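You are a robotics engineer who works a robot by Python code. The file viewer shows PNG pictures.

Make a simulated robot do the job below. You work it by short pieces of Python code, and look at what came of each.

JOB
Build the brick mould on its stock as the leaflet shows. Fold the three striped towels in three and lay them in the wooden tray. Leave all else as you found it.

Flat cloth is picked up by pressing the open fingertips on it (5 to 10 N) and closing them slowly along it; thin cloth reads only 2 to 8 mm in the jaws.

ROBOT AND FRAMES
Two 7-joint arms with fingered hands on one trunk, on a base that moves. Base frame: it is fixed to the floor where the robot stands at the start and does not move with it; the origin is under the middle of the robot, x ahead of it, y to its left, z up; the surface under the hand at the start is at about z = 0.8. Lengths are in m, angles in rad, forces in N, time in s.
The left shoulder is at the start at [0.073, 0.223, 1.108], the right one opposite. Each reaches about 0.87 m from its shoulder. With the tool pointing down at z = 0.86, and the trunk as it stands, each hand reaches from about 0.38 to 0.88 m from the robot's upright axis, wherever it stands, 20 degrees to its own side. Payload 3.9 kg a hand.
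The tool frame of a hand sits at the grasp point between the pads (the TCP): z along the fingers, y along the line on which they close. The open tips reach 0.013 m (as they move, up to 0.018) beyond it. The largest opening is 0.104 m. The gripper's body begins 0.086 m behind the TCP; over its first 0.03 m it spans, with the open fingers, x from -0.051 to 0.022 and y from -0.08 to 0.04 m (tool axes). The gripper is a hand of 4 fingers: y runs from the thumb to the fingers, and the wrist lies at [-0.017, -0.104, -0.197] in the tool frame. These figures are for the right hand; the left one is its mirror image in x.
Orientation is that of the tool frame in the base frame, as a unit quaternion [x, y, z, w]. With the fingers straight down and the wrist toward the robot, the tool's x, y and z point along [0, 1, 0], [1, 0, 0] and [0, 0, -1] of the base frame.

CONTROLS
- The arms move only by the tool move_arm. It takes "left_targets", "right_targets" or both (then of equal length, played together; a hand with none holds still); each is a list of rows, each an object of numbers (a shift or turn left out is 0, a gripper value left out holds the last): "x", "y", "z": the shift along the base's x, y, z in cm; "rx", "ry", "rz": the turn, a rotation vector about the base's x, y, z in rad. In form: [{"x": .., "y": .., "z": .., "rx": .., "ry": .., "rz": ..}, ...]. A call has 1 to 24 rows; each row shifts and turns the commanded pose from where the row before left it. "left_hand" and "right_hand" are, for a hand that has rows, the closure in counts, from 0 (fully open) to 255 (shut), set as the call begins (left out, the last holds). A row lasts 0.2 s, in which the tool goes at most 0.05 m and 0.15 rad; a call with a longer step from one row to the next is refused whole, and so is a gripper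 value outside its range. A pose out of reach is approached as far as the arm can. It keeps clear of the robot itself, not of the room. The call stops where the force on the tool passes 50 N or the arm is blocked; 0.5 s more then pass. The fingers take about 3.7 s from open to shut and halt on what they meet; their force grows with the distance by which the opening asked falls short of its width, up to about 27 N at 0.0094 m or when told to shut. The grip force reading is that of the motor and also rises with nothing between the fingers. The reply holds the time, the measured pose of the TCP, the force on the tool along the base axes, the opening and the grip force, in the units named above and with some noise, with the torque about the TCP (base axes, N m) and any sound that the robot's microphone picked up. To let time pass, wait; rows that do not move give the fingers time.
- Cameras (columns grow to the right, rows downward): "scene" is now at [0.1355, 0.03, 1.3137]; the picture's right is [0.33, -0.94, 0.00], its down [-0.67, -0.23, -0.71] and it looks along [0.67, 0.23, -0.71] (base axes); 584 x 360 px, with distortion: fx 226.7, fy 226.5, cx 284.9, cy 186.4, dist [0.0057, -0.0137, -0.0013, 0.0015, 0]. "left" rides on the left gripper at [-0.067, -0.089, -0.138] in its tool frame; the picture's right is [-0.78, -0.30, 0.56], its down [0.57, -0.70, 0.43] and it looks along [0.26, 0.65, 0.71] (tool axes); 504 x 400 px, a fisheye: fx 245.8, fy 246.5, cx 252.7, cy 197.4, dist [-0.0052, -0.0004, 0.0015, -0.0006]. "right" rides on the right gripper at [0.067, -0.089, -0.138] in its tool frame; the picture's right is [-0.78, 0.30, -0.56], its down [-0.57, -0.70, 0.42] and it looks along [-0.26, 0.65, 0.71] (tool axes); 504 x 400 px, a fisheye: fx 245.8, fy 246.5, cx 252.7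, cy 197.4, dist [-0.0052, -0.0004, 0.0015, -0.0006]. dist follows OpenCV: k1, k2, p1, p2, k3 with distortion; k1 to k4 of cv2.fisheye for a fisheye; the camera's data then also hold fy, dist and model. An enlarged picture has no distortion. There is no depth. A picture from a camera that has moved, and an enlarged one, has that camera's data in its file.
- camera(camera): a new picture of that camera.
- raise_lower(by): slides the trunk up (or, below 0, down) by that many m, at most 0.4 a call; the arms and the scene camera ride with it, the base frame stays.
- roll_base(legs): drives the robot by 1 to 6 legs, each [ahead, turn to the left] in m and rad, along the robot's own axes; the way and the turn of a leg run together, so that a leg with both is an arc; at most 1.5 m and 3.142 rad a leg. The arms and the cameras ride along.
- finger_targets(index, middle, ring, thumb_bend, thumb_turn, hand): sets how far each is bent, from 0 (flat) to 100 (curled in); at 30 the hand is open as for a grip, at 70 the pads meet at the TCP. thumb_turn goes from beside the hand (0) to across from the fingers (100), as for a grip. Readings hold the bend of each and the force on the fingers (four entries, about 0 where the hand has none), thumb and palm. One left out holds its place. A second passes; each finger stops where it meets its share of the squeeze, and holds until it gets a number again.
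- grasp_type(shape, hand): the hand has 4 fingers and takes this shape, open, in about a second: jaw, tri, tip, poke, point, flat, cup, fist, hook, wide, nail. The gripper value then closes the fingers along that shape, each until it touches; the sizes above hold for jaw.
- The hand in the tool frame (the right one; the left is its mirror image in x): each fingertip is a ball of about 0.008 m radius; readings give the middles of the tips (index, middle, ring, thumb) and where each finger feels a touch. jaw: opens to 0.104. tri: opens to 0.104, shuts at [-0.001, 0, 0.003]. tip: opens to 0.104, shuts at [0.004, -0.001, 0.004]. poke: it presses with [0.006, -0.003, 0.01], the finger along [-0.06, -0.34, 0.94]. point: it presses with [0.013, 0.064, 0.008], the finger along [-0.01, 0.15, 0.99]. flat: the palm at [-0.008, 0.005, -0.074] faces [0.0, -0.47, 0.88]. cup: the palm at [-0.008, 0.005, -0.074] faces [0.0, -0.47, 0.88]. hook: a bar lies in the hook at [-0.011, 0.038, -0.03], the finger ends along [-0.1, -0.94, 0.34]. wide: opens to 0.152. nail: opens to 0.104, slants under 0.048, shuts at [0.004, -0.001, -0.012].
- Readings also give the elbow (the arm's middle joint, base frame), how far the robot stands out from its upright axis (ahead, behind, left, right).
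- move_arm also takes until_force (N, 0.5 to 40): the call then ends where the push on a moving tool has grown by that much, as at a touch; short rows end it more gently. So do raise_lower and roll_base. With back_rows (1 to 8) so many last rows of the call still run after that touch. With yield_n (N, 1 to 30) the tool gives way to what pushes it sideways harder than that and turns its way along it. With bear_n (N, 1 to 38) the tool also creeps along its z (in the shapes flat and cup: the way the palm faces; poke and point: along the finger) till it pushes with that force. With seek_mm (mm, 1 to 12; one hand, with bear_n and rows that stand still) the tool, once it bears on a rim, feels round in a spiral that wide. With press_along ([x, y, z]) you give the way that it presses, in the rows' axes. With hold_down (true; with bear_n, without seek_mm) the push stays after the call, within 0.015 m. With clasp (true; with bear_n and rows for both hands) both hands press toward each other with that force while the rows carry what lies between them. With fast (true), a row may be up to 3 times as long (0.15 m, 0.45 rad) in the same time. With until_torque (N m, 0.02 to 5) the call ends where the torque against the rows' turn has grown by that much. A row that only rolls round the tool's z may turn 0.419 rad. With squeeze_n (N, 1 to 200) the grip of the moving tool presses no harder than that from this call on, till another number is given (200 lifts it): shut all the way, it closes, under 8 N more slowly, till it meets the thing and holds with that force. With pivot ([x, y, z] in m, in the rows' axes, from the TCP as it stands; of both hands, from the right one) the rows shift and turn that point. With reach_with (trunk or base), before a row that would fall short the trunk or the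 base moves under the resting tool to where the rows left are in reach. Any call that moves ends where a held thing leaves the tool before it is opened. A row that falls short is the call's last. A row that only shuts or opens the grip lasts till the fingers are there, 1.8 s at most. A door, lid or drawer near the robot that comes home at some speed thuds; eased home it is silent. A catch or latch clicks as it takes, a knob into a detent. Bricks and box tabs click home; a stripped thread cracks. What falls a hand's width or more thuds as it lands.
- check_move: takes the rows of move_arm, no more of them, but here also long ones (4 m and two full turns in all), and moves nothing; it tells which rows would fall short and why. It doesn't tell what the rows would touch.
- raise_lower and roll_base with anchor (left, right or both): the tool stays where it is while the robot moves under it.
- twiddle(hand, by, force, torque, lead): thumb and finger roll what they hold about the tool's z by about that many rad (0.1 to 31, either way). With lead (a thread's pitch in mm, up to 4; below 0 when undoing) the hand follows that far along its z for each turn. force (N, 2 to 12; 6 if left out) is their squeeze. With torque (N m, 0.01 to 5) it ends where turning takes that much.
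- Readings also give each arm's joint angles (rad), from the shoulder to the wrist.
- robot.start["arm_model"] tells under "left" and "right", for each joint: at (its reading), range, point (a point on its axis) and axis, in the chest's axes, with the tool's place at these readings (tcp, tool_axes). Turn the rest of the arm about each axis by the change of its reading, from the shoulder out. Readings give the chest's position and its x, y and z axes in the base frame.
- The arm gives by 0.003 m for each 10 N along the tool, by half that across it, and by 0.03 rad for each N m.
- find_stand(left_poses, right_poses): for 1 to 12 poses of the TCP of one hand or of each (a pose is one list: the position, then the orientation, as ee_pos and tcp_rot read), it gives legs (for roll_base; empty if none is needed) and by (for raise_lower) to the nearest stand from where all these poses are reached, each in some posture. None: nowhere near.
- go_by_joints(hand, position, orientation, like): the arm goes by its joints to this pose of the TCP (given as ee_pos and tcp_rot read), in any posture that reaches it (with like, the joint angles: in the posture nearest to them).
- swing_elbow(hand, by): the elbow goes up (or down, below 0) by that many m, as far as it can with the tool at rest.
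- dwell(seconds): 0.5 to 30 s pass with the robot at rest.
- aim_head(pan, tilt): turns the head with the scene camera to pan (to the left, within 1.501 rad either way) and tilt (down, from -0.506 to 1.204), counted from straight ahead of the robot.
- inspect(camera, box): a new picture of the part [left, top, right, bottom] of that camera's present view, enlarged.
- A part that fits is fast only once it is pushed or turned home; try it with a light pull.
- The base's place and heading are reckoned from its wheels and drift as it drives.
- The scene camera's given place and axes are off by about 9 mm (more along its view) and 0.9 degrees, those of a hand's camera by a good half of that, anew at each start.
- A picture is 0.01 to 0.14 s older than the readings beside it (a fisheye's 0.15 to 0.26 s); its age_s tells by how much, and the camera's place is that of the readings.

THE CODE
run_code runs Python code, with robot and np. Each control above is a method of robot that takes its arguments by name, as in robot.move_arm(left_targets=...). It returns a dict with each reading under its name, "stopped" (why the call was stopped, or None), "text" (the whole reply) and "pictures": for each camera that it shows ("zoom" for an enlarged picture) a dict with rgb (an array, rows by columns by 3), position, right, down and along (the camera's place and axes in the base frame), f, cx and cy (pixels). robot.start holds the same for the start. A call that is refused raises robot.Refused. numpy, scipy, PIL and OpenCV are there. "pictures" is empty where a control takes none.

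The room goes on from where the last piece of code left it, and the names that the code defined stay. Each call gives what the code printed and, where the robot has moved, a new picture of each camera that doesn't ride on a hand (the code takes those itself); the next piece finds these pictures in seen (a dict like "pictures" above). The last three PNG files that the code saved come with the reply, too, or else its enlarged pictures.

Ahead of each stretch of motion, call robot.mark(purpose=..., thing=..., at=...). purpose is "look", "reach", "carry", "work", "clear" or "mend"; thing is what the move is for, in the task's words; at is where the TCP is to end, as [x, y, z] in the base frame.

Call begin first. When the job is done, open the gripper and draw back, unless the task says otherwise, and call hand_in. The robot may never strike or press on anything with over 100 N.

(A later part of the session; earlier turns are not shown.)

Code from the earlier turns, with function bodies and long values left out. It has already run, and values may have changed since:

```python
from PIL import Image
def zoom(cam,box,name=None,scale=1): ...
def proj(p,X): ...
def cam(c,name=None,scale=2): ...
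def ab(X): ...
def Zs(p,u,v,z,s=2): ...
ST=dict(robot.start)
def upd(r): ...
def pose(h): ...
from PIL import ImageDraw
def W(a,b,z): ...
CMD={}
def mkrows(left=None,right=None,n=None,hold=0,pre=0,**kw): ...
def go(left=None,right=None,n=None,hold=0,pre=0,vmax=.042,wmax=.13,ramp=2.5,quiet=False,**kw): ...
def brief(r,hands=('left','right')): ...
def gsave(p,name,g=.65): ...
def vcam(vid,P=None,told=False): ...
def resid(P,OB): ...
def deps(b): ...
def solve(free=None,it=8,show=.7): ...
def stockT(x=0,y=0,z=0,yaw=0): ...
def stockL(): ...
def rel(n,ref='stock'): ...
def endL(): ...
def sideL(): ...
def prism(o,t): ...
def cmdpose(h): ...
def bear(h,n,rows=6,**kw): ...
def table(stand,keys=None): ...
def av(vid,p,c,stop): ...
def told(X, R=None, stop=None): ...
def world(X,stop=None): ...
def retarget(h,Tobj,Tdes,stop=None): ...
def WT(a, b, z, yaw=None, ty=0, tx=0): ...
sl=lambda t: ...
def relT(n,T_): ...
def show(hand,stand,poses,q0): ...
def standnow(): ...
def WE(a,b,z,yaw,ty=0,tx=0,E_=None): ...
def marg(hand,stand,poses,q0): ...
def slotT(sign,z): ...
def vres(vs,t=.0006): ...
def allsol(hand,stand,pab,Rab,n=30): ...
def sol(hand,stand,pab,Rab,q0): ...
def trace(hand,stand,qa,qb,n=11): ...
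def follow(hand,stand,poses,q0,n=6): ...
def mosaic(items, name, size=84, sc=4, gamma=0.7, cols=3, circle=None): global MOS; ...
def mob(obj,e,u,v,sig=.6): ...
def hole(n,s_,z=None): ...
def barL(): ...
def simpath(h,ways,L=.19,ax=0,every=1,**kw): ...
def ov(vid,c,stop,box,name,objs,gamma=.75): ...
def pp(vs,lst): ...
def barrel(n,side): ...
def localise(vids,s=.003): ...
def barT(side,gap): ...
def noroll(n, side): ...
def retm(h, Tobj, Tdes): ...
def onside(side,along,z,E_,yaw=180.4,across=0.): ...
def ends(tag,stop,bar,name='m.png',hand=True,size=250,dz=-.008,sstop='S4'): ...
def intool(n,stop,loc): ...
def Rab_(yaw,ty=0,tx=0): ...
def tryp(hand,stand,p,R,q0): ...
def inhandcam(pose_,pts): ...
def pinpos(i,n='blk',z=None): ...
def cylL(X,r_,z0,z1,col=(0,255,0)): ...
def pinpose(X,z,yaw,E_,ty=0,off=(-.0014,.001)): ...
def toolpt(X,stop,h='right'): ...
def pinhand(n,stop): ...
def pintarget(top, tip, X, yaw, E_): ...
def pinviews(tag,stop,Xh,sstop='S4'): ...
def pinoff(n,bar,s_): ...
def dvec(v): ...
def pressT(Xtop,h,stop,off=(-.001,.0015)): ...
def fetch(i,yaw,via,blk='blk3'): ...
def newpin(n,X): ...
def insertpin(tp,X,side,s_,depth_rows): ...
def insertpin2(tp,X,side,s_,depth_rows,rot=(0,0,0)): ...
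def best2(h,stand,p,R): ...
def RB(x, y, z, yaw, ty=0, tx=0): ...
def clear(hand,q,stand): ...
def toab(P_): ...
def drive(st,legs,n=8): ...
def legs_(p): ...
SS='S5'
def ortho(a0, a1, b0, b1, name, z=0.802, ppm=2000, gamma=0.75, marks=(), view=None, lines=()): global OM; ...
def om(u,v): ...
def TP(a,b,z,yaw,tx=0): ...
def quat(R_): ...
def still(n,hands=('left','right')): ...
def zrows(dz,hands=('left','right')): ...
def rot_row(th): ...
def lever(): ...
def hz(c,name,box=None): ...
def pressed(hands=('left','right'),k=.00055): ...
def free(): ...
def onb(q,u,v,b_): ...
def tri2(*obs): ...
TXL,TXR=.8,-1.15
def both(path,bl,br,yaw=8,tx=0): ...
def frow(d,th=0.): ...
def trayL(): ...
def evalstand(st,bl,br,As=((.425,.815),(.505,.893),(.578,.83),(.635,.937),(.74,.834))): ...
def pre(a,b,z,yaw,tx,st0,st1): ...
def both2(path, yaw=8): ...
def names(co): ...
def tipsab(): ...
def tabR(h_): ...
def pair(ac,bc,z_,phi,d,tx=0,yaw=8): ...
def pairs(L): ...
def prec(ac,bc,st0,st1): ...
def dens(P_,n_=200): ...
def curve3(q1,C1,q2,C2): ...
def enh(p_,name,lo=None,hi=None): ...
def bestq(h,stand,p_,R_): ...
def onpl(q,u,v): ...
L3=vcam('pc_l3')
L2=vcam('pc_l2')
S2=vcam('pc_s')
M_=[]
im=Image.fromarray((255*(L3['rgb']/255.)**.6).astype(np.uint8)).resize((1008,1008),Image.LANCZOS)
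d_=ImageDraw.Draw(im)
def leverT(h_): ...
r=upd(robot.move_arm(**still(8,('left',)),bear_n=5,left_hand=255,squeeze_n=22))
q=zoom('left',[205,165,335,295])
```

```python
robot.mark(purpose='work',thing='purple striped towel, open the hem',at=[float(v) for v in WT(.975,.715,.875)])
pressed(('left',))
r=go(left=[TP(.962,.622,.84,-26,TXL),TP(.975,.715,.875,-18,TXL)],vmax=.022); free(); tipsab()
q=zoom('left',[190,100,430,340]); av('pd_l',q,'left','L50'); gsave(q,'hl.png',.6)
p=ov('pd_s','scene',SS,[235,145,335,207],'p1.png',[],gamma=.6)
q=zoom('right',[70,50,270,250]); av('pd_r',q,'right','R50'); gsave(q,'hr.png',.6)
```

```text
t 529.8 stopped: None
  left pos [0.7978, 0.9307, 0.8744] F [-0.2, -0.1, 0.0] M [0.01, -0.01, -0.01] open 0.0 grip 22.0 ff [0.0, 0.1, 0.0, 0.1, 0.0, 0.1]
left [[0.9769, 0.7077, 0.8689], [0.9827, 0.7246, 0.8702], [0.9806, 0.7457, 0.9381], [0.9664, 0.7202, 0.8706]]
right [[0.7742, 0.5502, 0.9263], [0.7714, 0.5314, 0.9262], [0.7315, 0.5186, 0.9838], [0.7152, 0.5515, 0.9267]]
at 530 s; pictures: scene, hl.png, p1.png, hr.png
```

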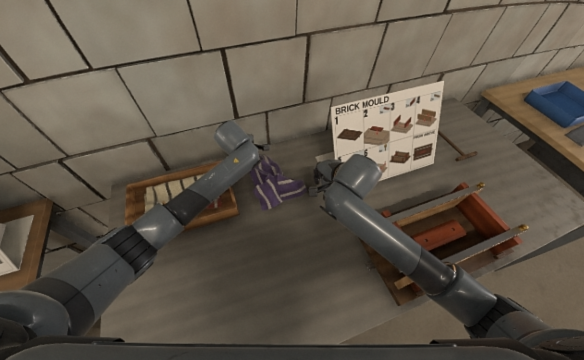

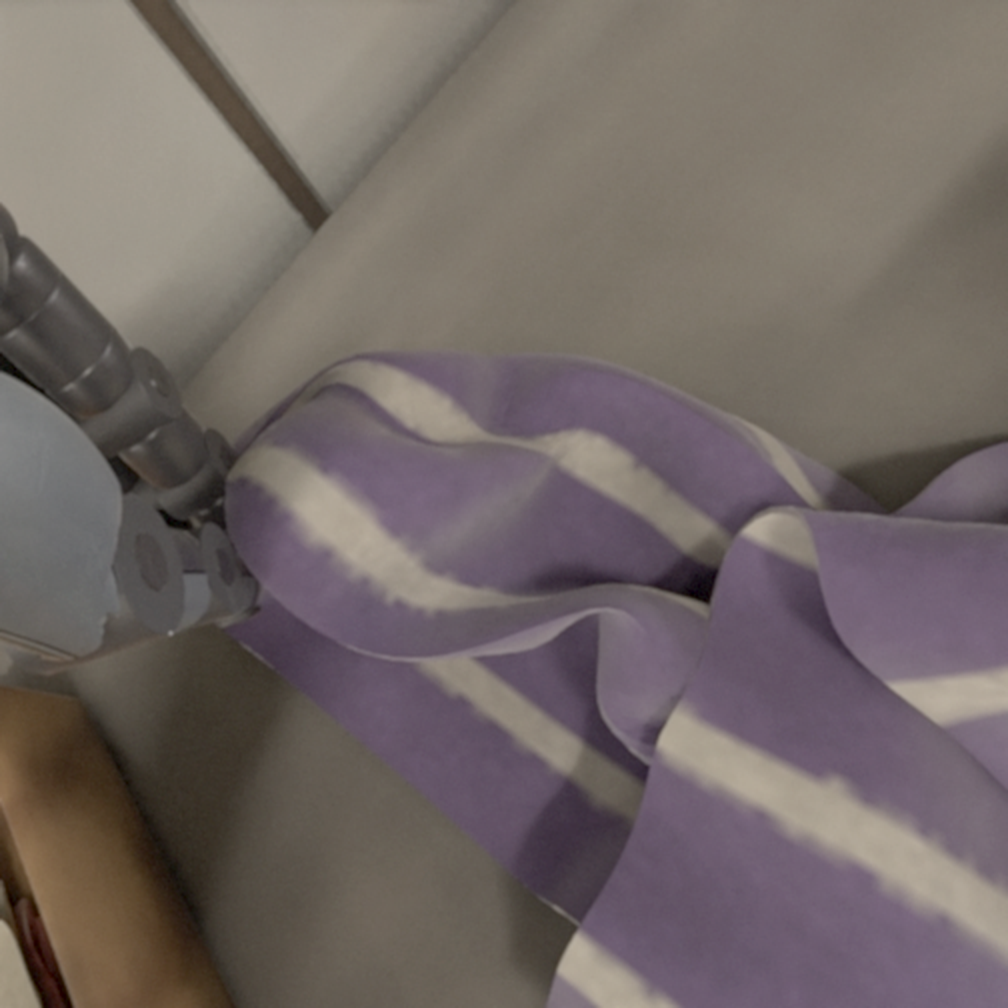

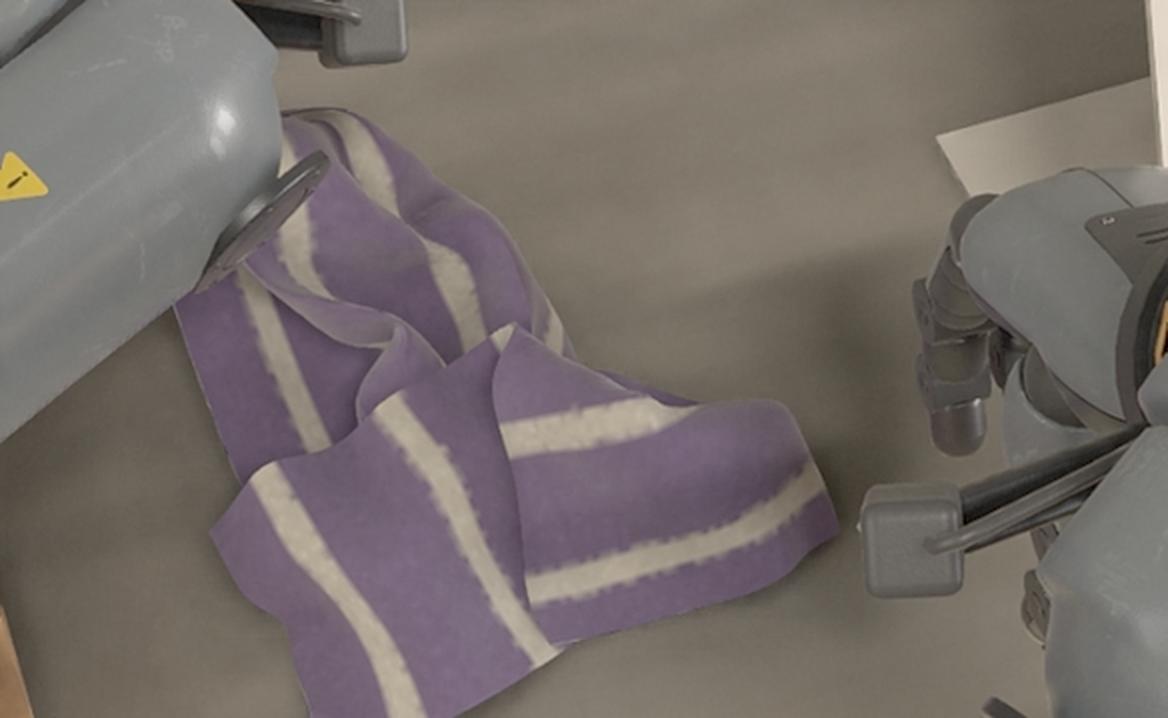

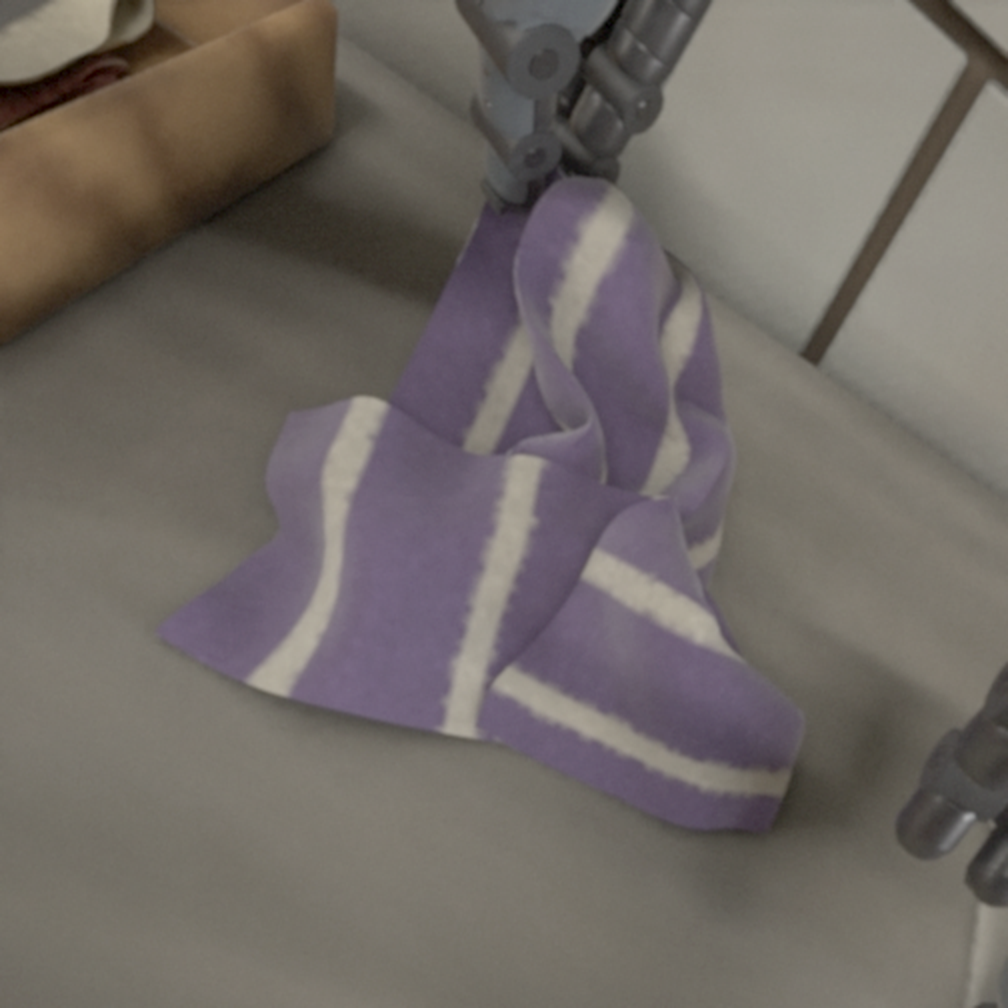

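```python
q=zoom('right',[150,70,234,154]); av('pd_r2',q,'right','R50'); gsave(q,'hr.png',.55)
q=zoom('left',[220,170,320,270]); av('pd_l2',q,'left','L50'); gsave(q,'hl.png',.55)
```

```text
at 530 s; pictures: hr.png, hl.png
```

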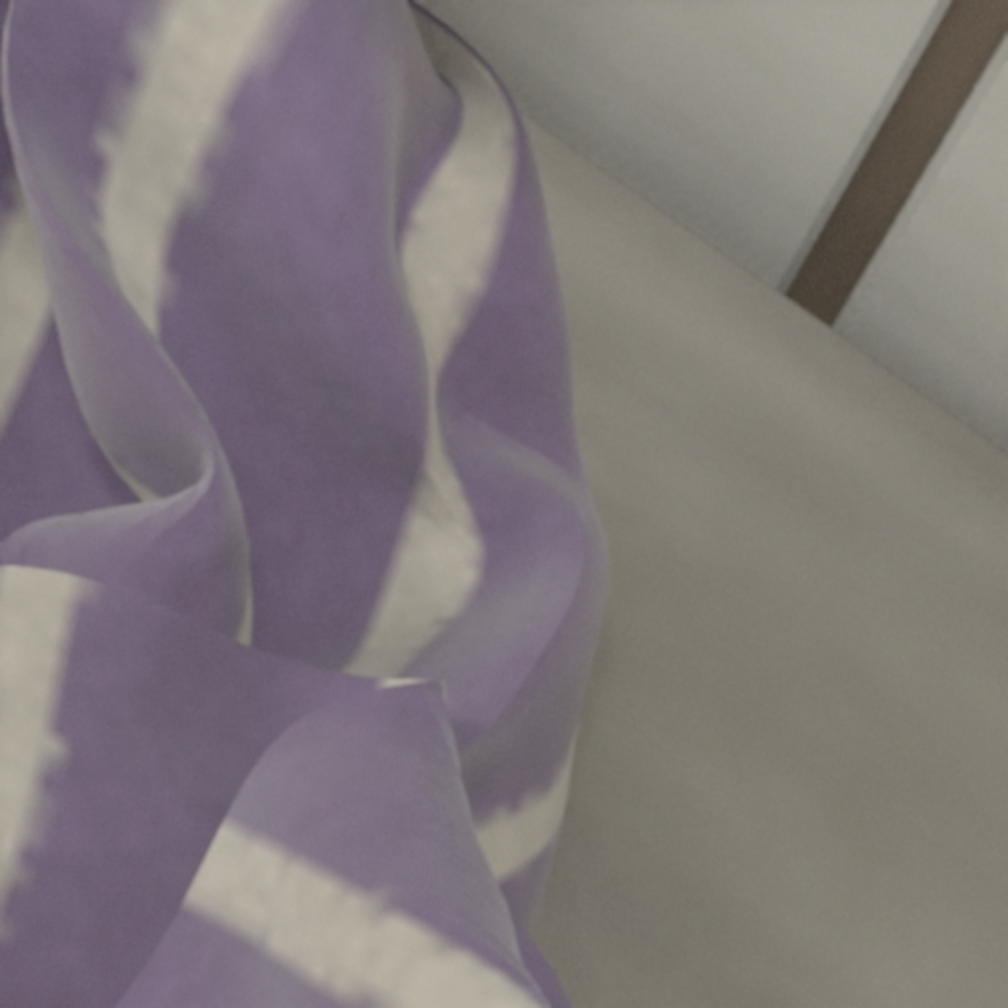

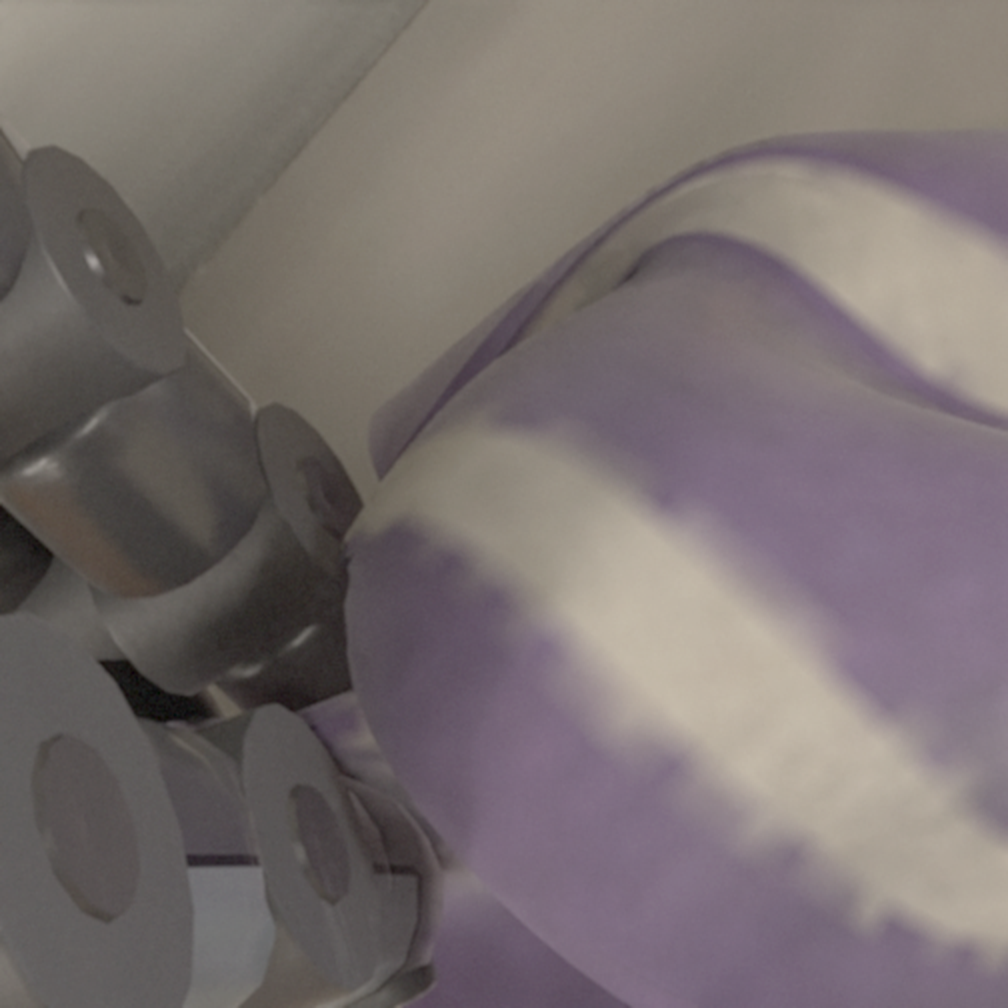

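```python
wl=[TP(.955,.72,.94,-16,TXL),TP(.92,.73,1.02,-14,TXL)]
qL=simpath('left',wl,L=.03,every=9)
r=go(left=wl,vmax=.03); tipsab()
q=zoom('left',[170,100,450,380]); av('pe_l',q,'left','L50'); gsave(q,'hl.png',.6)
p=ov('pe_s','scene',SS,[195,105,355,204],'p1.png',[],gamma=.6)
q=zoom('right',[50,0,290,240]); av('pe_r',q,'right','R50'); gsave(q,'hr.png',.6)
```

```text
rows 6
[0.972 0.716 0.887] leaf 0.254 m 0.79 [0.199 0.058 0.1  ] e 0.000 [ 0.61  0.39 -0.73  1.35  0.23 -1.12  0.85]
[0.92 0.73 1.02] leaf 0.239 m 0.55 [0.24  0.111 0.233] e 0.000 [ 0.75  0.72 -0.85  1.85  0.48 -1.45  1.13]
t 532.0 stopped: None
  left pos [0.7412, 0.9329, 1.0193] F [-0.1, -0.1, -0.1] M [0.03, -0.01, 0.01] open 0.0 grip 22.4 ff [0.1, 0.1, 0.0, 0.0, 0.0, 0.1]
left [[0.9239, 0.7237, 1.015], [0.9246, 0.7414, 1.0166], [0.9241, 0.7609, 1.0831], [0.9134, 0.7351, 1.0164]]
right [[0.7742, 0.5502, 0.9263], [0.7714, 0.5314, 0.9262], [0.7315, 0.5186, 0.9838], [0.7152, 0.5515, 0.9267]]
at 533 s; pictures: scene, hl.png, p1.png, hr.png
```

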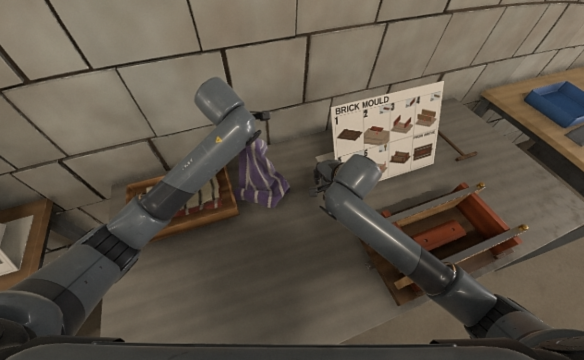

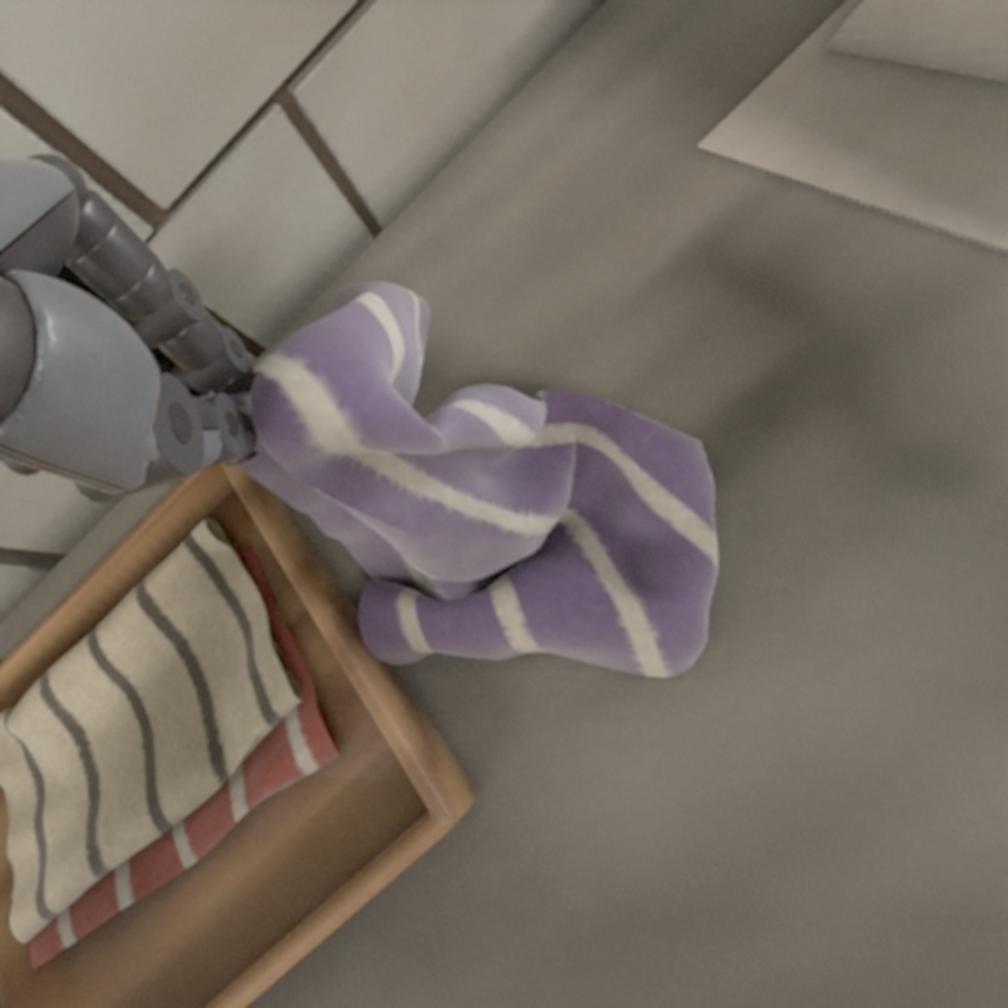

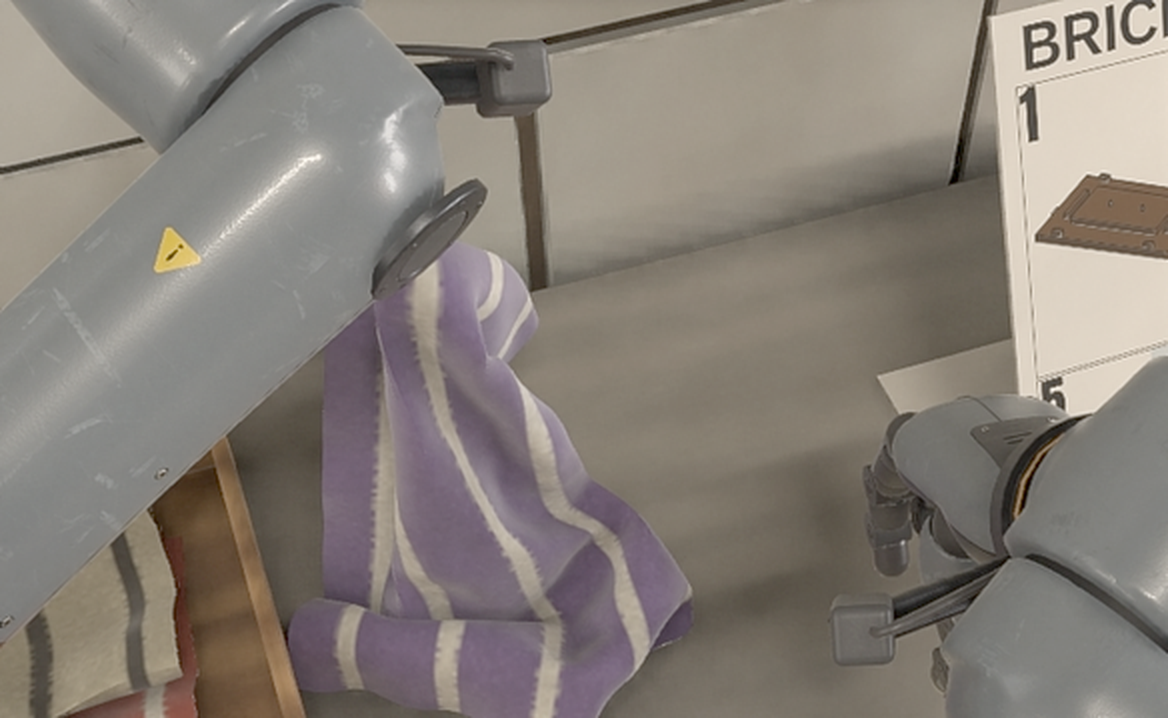

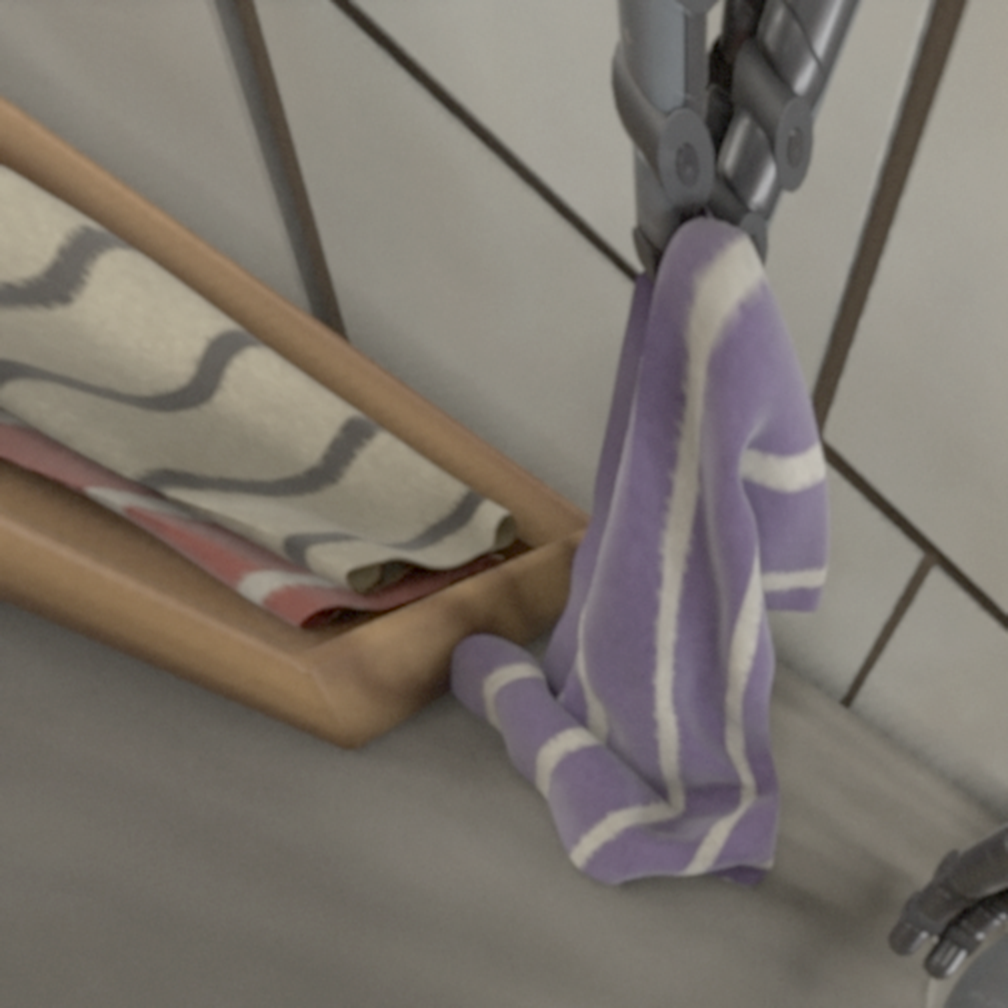

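```python
L_=vcam('pe_l'); S_=vcam('pe_s'); R_=vcam('pe_r')
for nm,o_ in [('D',[(R_,818,608),(S_,537,322),(L_,429,310)]),('s5 hem',[(R_,826,577),(S_,531,299),(L_,413,293)]),('s4 hem',[(R_,822,461),(S_,494,254),(L_,367,296)]),('s3 top',[(R_,752,255),(L_,262,365)]),('s4 inner',[(R_,742,465),(S_,483,317),(L_,396,378)]),('s5 inner',[(R_,763,582),(S_,503,352)])]:
    print(nm,tri2(*o_))
q=zoom('right',[200,40,290,170]); av('pe_r2',q,'right','R50'); gsave(q,'hr.png',.55)
q=zoom('left',[225,160,325,260]); av('pe_l2',q,'left','L50'); gsave(q,'hl.png',.55)
```

```text
D (array([0.938 , 0.656 , 0.9419]), np.float64(0.003))
s5 hem (array([0.9395, 0.6576, 0.9569]), np.float64(0.0023))
s4 hem (array([0.9271, 0.6744, 0.9989]), np.float64(0.0019))
s3 top (array([0.9128, 0.7098, 1.0321]), np.float64(0.001))
s4 inner (array([0.9015, 0.6899, 0.9886]), np.float64(0.0047))
s5 inner (array([0.923 , 0.6788, 0.9437]), np.float64(0.0011))
at 533 s; pictures: hr.png, hl.png
```

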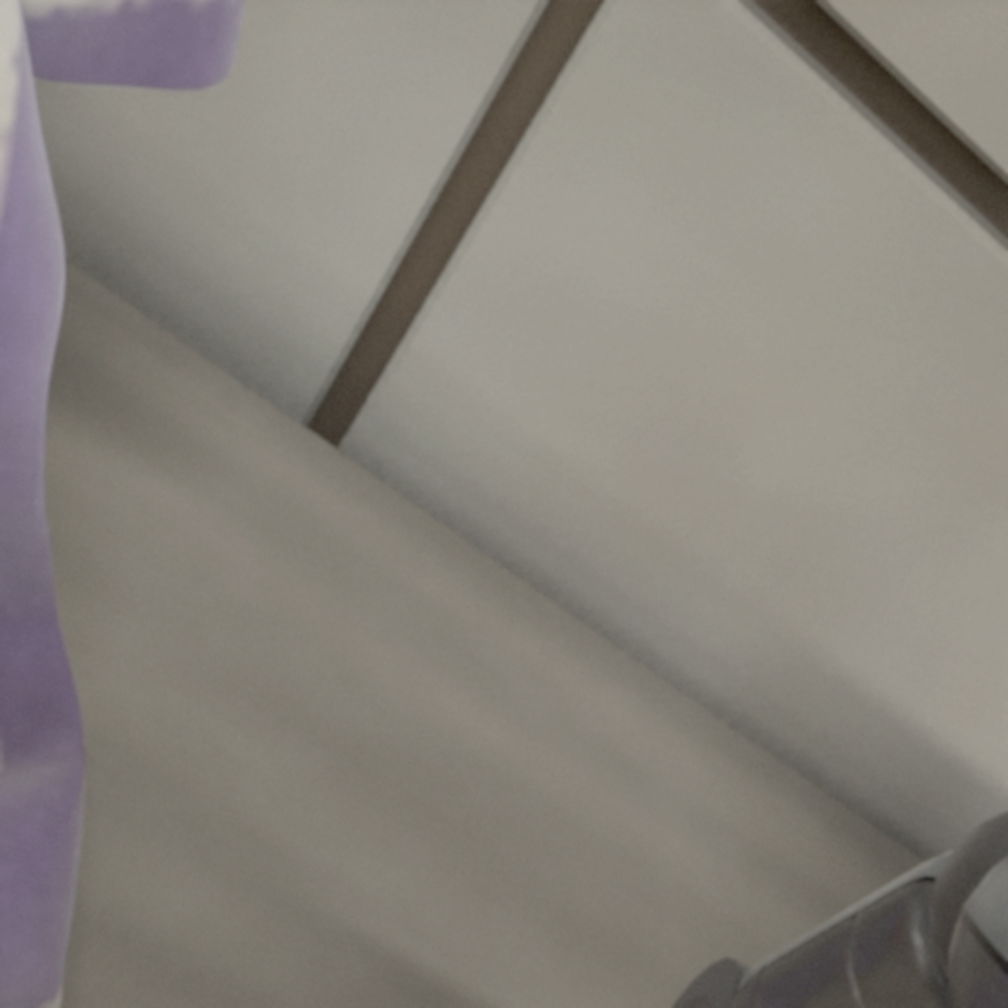

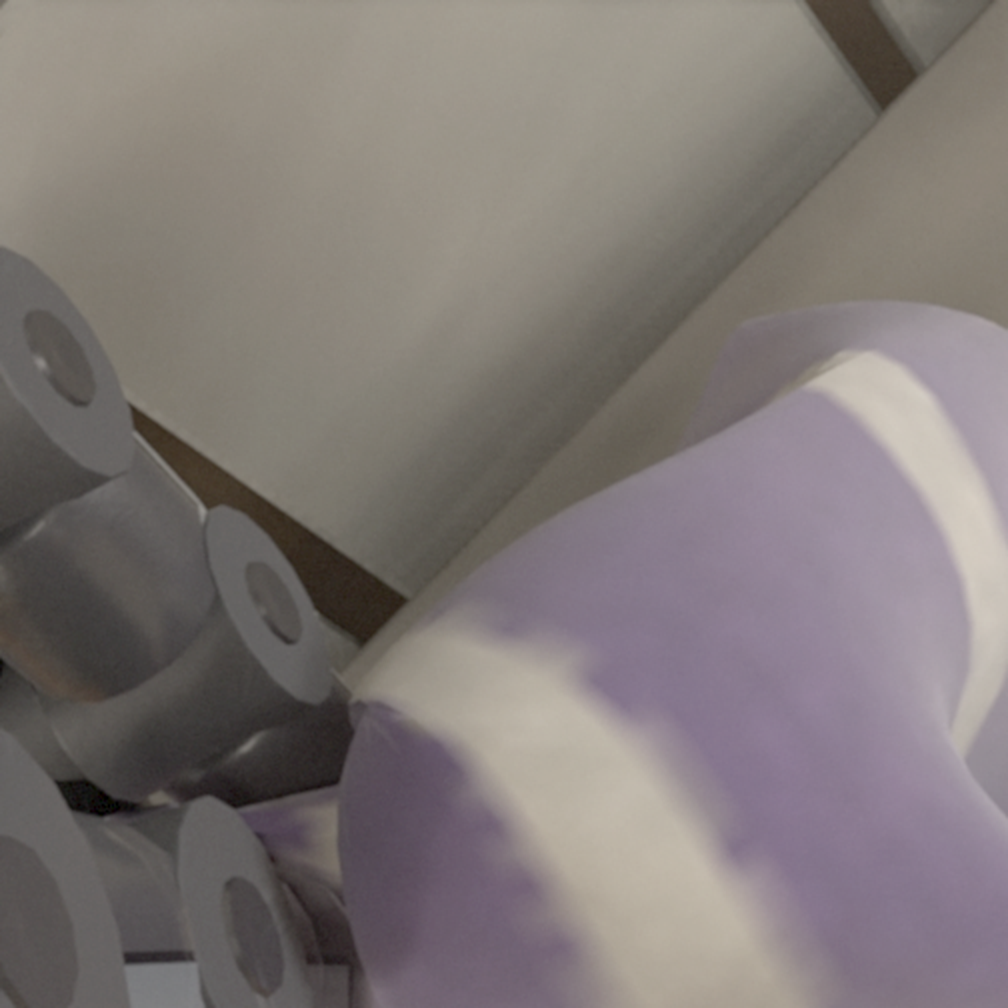

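```python
L2=vcam('pe_l2'); print('real D',[ab(Zs(L2,745,322,z_)).round(3) for z_ in(.935,.95)],[ab(Zs(L2,690,440,z_)).round(3) for z_ in(.935,.95)])
sn=standnow(); print(sn,ST['left_joint angles'],ST['right_joint angles'])
for p_,yw in(((.82,.70,1.08),-60),((.84,.72,1.06),-60),((.84,.72,1.06),-50),((.80,.72,1.05),-60)):
    print(p_,yw,bestq('left',sn,p_,Rab_(yw)))
for p_ in((.80,.635,1.0),(.82,.655,.98)):
    for yw,ty in((-10,50),(-10,60),(0,50),(10,50),(-20,50)):
        print(p_,yw,ty,bestq('right',sn,p_,Rab_(yw,ty)))
```

```text
real D [array([0.983, 0.673, 0.935]), array([0.972, 0.674, 0.95 ])] [array([0.977, 0.687, 0.935]), array([0.966, 0.687, 0.95 ])]
(np.float64(0.2975809275749461), np.float64(0.8309667989340467), np.float64(-19.167467337130383), 0.18310000000000004) [0.579, 0.454, -0.6, 1.81, 0.246, -1.567, 0.885] [0.175, 0.595, -0.675, 2.094, 0.145, -1.295, 0.738]
(0.82, 0.7, 1.08) -60 (0.35, [0.215, 0.209, 0.292], [0.82, 0.94, -0.83, 2.16, 0.95, -1.22, 0.55])
(0.84, 0.72, 1.06) -60 (0.39, [0.222, 0.189, 0.272], [0.73, 0.94, -0.77, 2.12, 0.94, -1.19, 0.45])
(0.84, 0.72, 1.06) -50 (0.36, [0.223, 0.187, 0.272], [0.74, 0.93, -0.81, 2.15, 0.81, -1.24, 0.68])
(0.8, 0.72, 1.05) -60 (0.27, [0.234, 0.229, 0.262], [0.65, 0.93, -0.78, 2.24, 0.84, -1.22, 0.53])
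(0.8, 0.635, 1.0) -10 50 (0.49, [0.105, 0.242, 0.177], [0.2, 0.54, -0.47, 2.02, 0.88, -0.89, 0.8])
(0.8, 0.635, 1.0) -10 60 (0.54, [0.098, 0.243, 0.17], [0.15, 0.51, -0.41, 1.98, 1.08, -0.8, 0.68])
(0.8, 0.635, 1.0) 0 50 (0.58, [0.099, 0.238, 0.177], [0.29, 0.58, -0.45, 1.93, 1.16, -0.94, 0.57])
(0.8, 0.635, 1.0) 10 50 (0.7, [0.096, 0.231, 0.177], [0.4, 0.6, -0.45, 1.81, 1.39, -1.03, 0.35])
(0.8, 0.635, 1.0) -20 50 (0.43, [0.114, 0.247, 0.177], [0.12, 0.48, -0.5, 2.08, 0.57, -0.87, 1.03])
(0.82, 0.655, 0.98) -10 50 (0.59, [0.105, 0.222, 0.157], [0.25, 0.49, -0.54, 1.92, 0.83, -0.83, 0.81])
(0.82, 0.655, 0.98) -10 60 (0.63, [0.1, 0.223, 0.15], [0.21, 0.47, -0.48, 1.88, 1.05, -0.74, 0.68])
(0.82, 0.655, 0.98) 0 50 (0.68, [0.102, 0.218, 0.157], [0.34, 0.53, -0.52, 1.84, 1.12, -0.89, 0.56])
(0.82, 0.655, 0.98) 10 50 (0.8, [0.094, 0.211, 0.157], [0.44, 0.53, -0.51, 1.72, 1.36, -0.99, 0.33])
(0.82, 0.655, 0.98) -20 50 (0.54, [0.112, 0.227, 0.157], [0.17, 0.43, -0.57, 1.97, 0.51, -0.81, 1.06])
at 533 s; pictures: none, as the robot has not moved
```

```python
Rr=Rab_(15,50); zt=Rr[:,2]; pin=np.array([.795,.642,1.015]); so=pin-.09*zt; print(zt,so)
wl=[TP(.83,.71,1.08,-74,0)]; wr=[WT(*so,15,50,0)]
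qL=simpath('left',wl,L=.03,every=5); qR=simpath('right',wr,L=.03,every=5)
c_=robot.check_move(**mkrows(wl,wr,vmax=.025,wmax=.1))['text']; print(c_[:50])
if c_.startswith('every row'):
    robot.mark(purpose='reach',thing='purple striped towel, second corner',at=[float(v) for v in WT(*pin)])
    r=go(left=wl,right=wr,vmax=.025,wmax=.1,right_hand=100); tipsab()
    q=zoom('left',[170,100,450,380]); av('pf_l',q,'left','L50'); gsave(q,'hl.png',.6)
    p=ov('pf_s','scene',SS,[215,95,375,194],'p1.png',[],gamma=.6)
    q=zoom('right',[110,110,370,370]); av('pf_r',q,'right','R50'); gsave(q,'hr.png',.6)
```

```text
[-0.1983  0.7399 -0.6428] [0.8128 0.5754 1.0729]
rows 11
[0.917 0.729 1.022] leaf 0.239 m 0.48 [0.238 0.113 0.232] e 0.000 [ 0.62  0.54 -0.67  1.83  0.33 -1.52  0.93]
[0.87  0.719 1.053] leaf 0.246 m 0.46 [0.215 0.156 0.266] e 0.000 [ 0.83  0.96 -0.9   2.05  0.84 -1.17  0.71]
[0.83 0.71 1.08] leaf 0.265 m 0.41 [0.219 0.203 0.292] e 0.000 [ 0.95  1.07 -0.92  2.1   1.25 -1.03  0.24]
rows 10
[0.747 0.548 0.935] leaf 0.112 m 0.42 [0.079 0.291 0.147] e 0.000 [ 0.2   0.63 -0.66  2.1   0.22 -1.28  0.74]
[0.787 0.565 1.019] leaf 0.120 m 0.54 [0.08  0.246 0.209] e 0.000 [ 0.45  0.84 -0.5   1.98  1.21 -1.07  0.53]
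[0.813 0.575 1.073] leaf 0.131 m 0.82 [0.073 0.215 0.25 ] e 0.000 [ 0.58  0.74 -0.39  1.7   1.68 -1.17  0.26]
every row is in reach
left fingertips at the last 
t 535.7 stopped: None
  left pos [0.6579, 0.8926, 1.0797] F [-0.1, 0.3, -0.5] M [-0.07, -0.02, 0.02] open 0.0 grip 22.5 ff [0.1, 0.0, 0.1, 0.0, 0.0, 0.0]
  right pos [0.6712, 0.7573, 1.0729] F [-2.4, 1.9, -3.6] M [0.34, -0.25, -0.39] open 0.0611 grip 0.1 ff [0.0, 0.0, 0.0, 0.0, 0.1, 0.1]
left [[0.8256, 0.7044, 1.0755], [0.8401, 0.7144, 1.0771], [0.8578, 0.7236, 1.1434], [0.8305, 0.7181, 1.077]]
right [[0.8477, 0.5957, 1.0785], [0.8515, 0.5819, 1.0618], [0.8213, 0.5152, 1.0843], [0.7726, 0.5691, 1.0713]]
at 536 s; pictures: scene, hl.png, p1.png, hr.png
```

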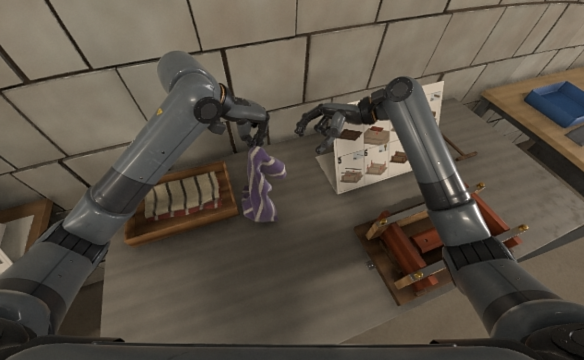

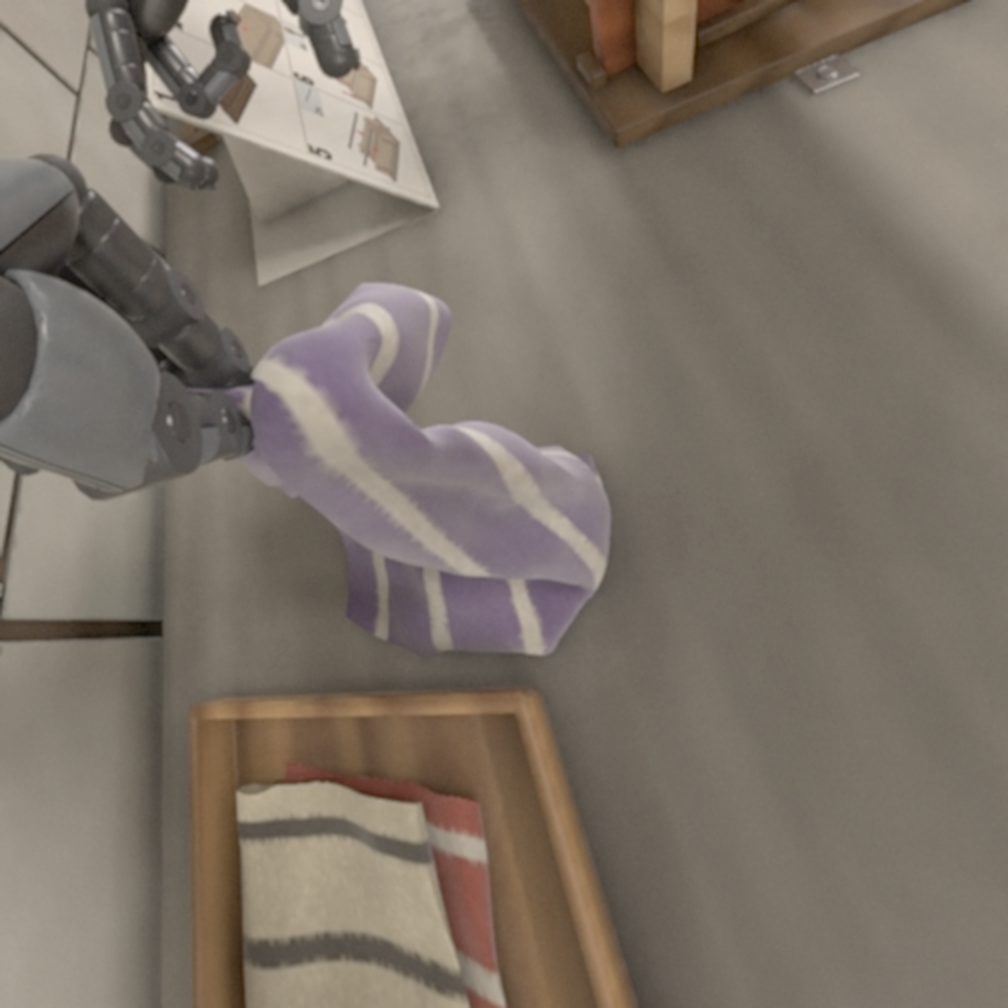

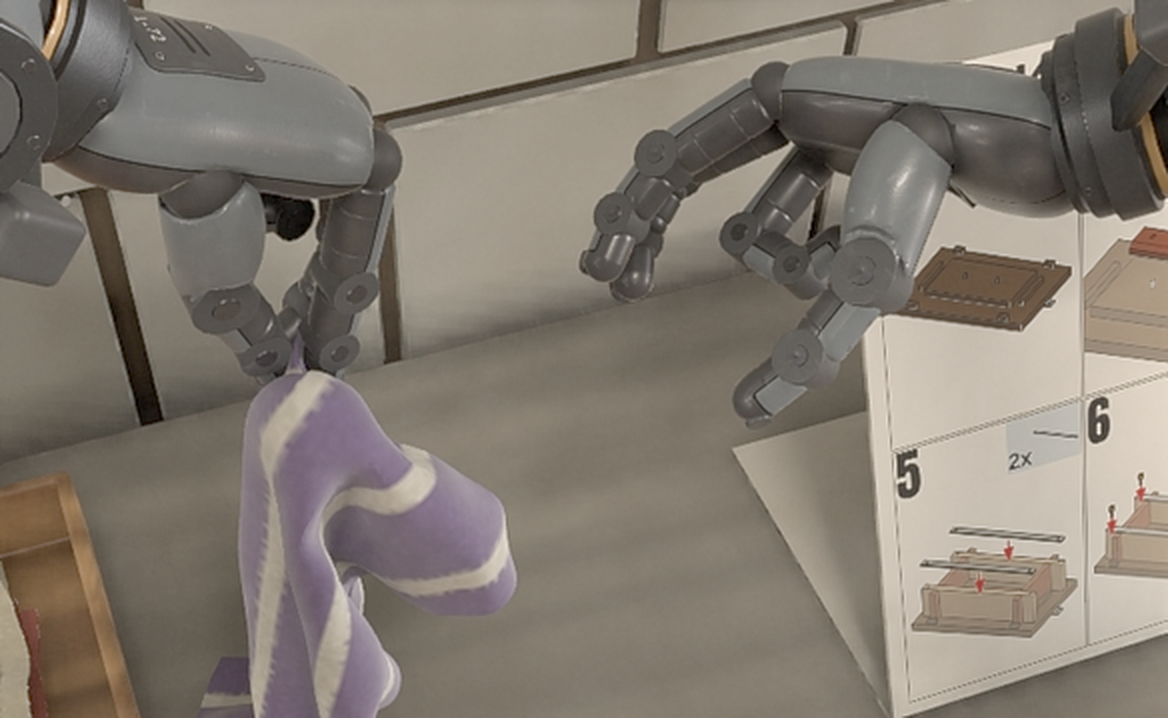

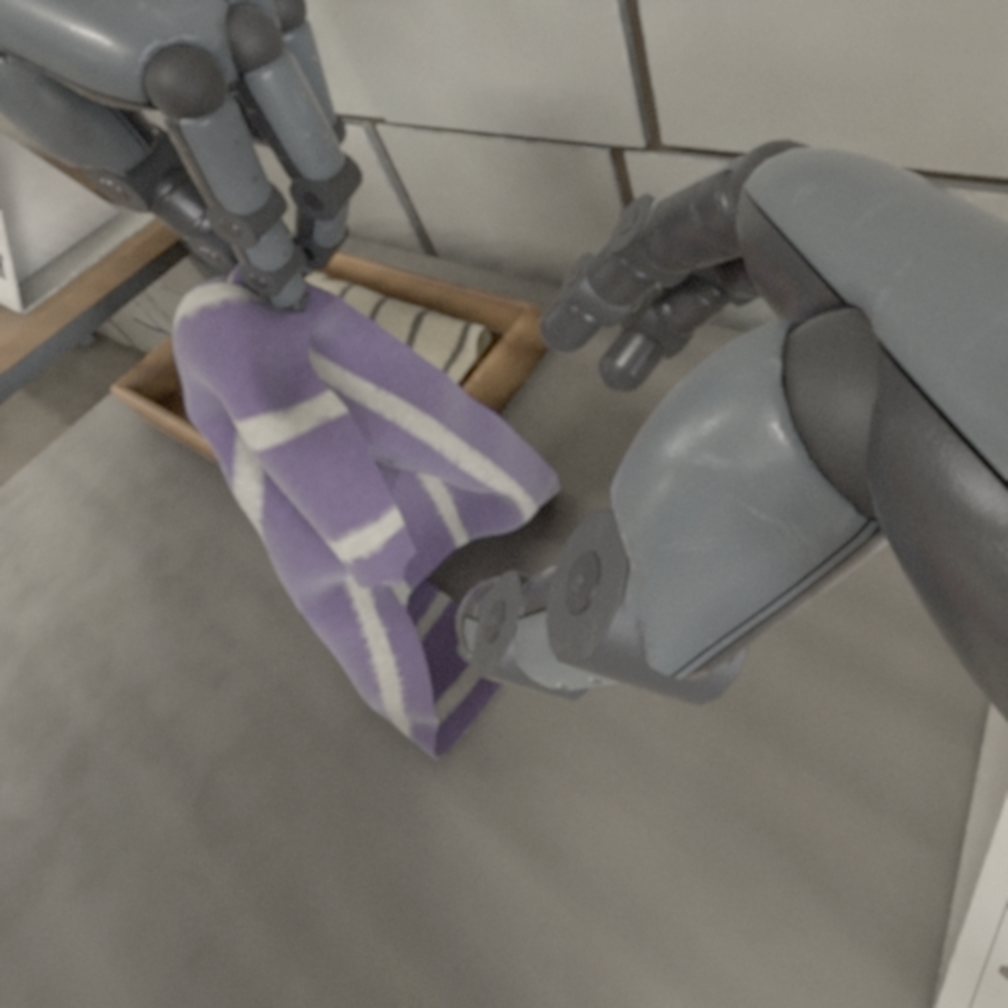

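```python
pl=cam('left','pg_l.png'); pr=cam('right','pg_r.png'); ps=cam('scene','pg_s.png')
print(type(pl), pl.keys() if hasattr(pl,'keys') else None)
print(standnow()); tipsab()
for h in ('left','right'):
    p_,R_=pose(h); print(h, ab(world(p_)))
print(ST.keys())
```

```text
<class 'dict'> dict_keys(['position', 'right', 'down', 'along', 'f', 'cx', 'cy', 'fy', 'dist', 'model', 'age_s', 'rgb'])
(np.float64(0.2975809275749461), np.float64(0.8309667989340467), np.float64(-19.167467337130383), 0.18310000000000004)
left [[0.8256, 0.7044, 1.0755], [0.8401, 0.7144, 1.0771], [0.8578, 0.7236, 1.1434], [0.8305, 0.7181, 1.077]]
right [[0.8477, 0.5957, 1.0785], [0.8515, 0.5819, 1.0618], [0.8213, 0.5152, 1.0843], [0.7726, 0.5691, 1.0713]]
left [0.8304 0.7108 1.0797]
right [0.8125 0.5761 1.0729]
dict_keys(['stopped', 'text', 't', 'left_ee_pos', 'left_tcp_rot', 'left_force', 'left_moment', 'left_opening', 'left_grasp_force', 'left_shape', 'left_bend', 'left_finger forces', 'left_fingertips', 'left_joint angles', 'left_elbow', 'right_ee_pos', 'right_tcp_rot', 'right_force', 'right_moment', 'right_opening', 'right_grasp_force', 'right_shape', 'right_bend', 'right_finger forces', 'right_fingertips', 'right_joint angles', 'right_elbow', 'trunk travel left (down, up)', 'robot x, y, heading', 'stands out', 'chest position', 'chest axes', 'head pan, tilt', 'pictures', 'arm_model', "left joints allow a turn about the tool's z of", "right joints allow a turn about the tool's z of", 'left_touch', 'stopped in row 4 (left hand)', 'stopped in row 6 (left hand)', 'left_mean force', 'right_mean force', 'stopped in row 5 (left hand)', 'stopped in row 9 (left hand)', 'stopped in row 8 (left hand)', 'right_touch', 'stopped in row 6 (right hand)', 'stopped in row 15 (right hand)', 'stopped in row 10 (right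 hand)', 'cut short', 'stopped in row 5 (right hand)'])
at 536 s; pictures: pg_l.png, pg_r.png, pg_s.png
```

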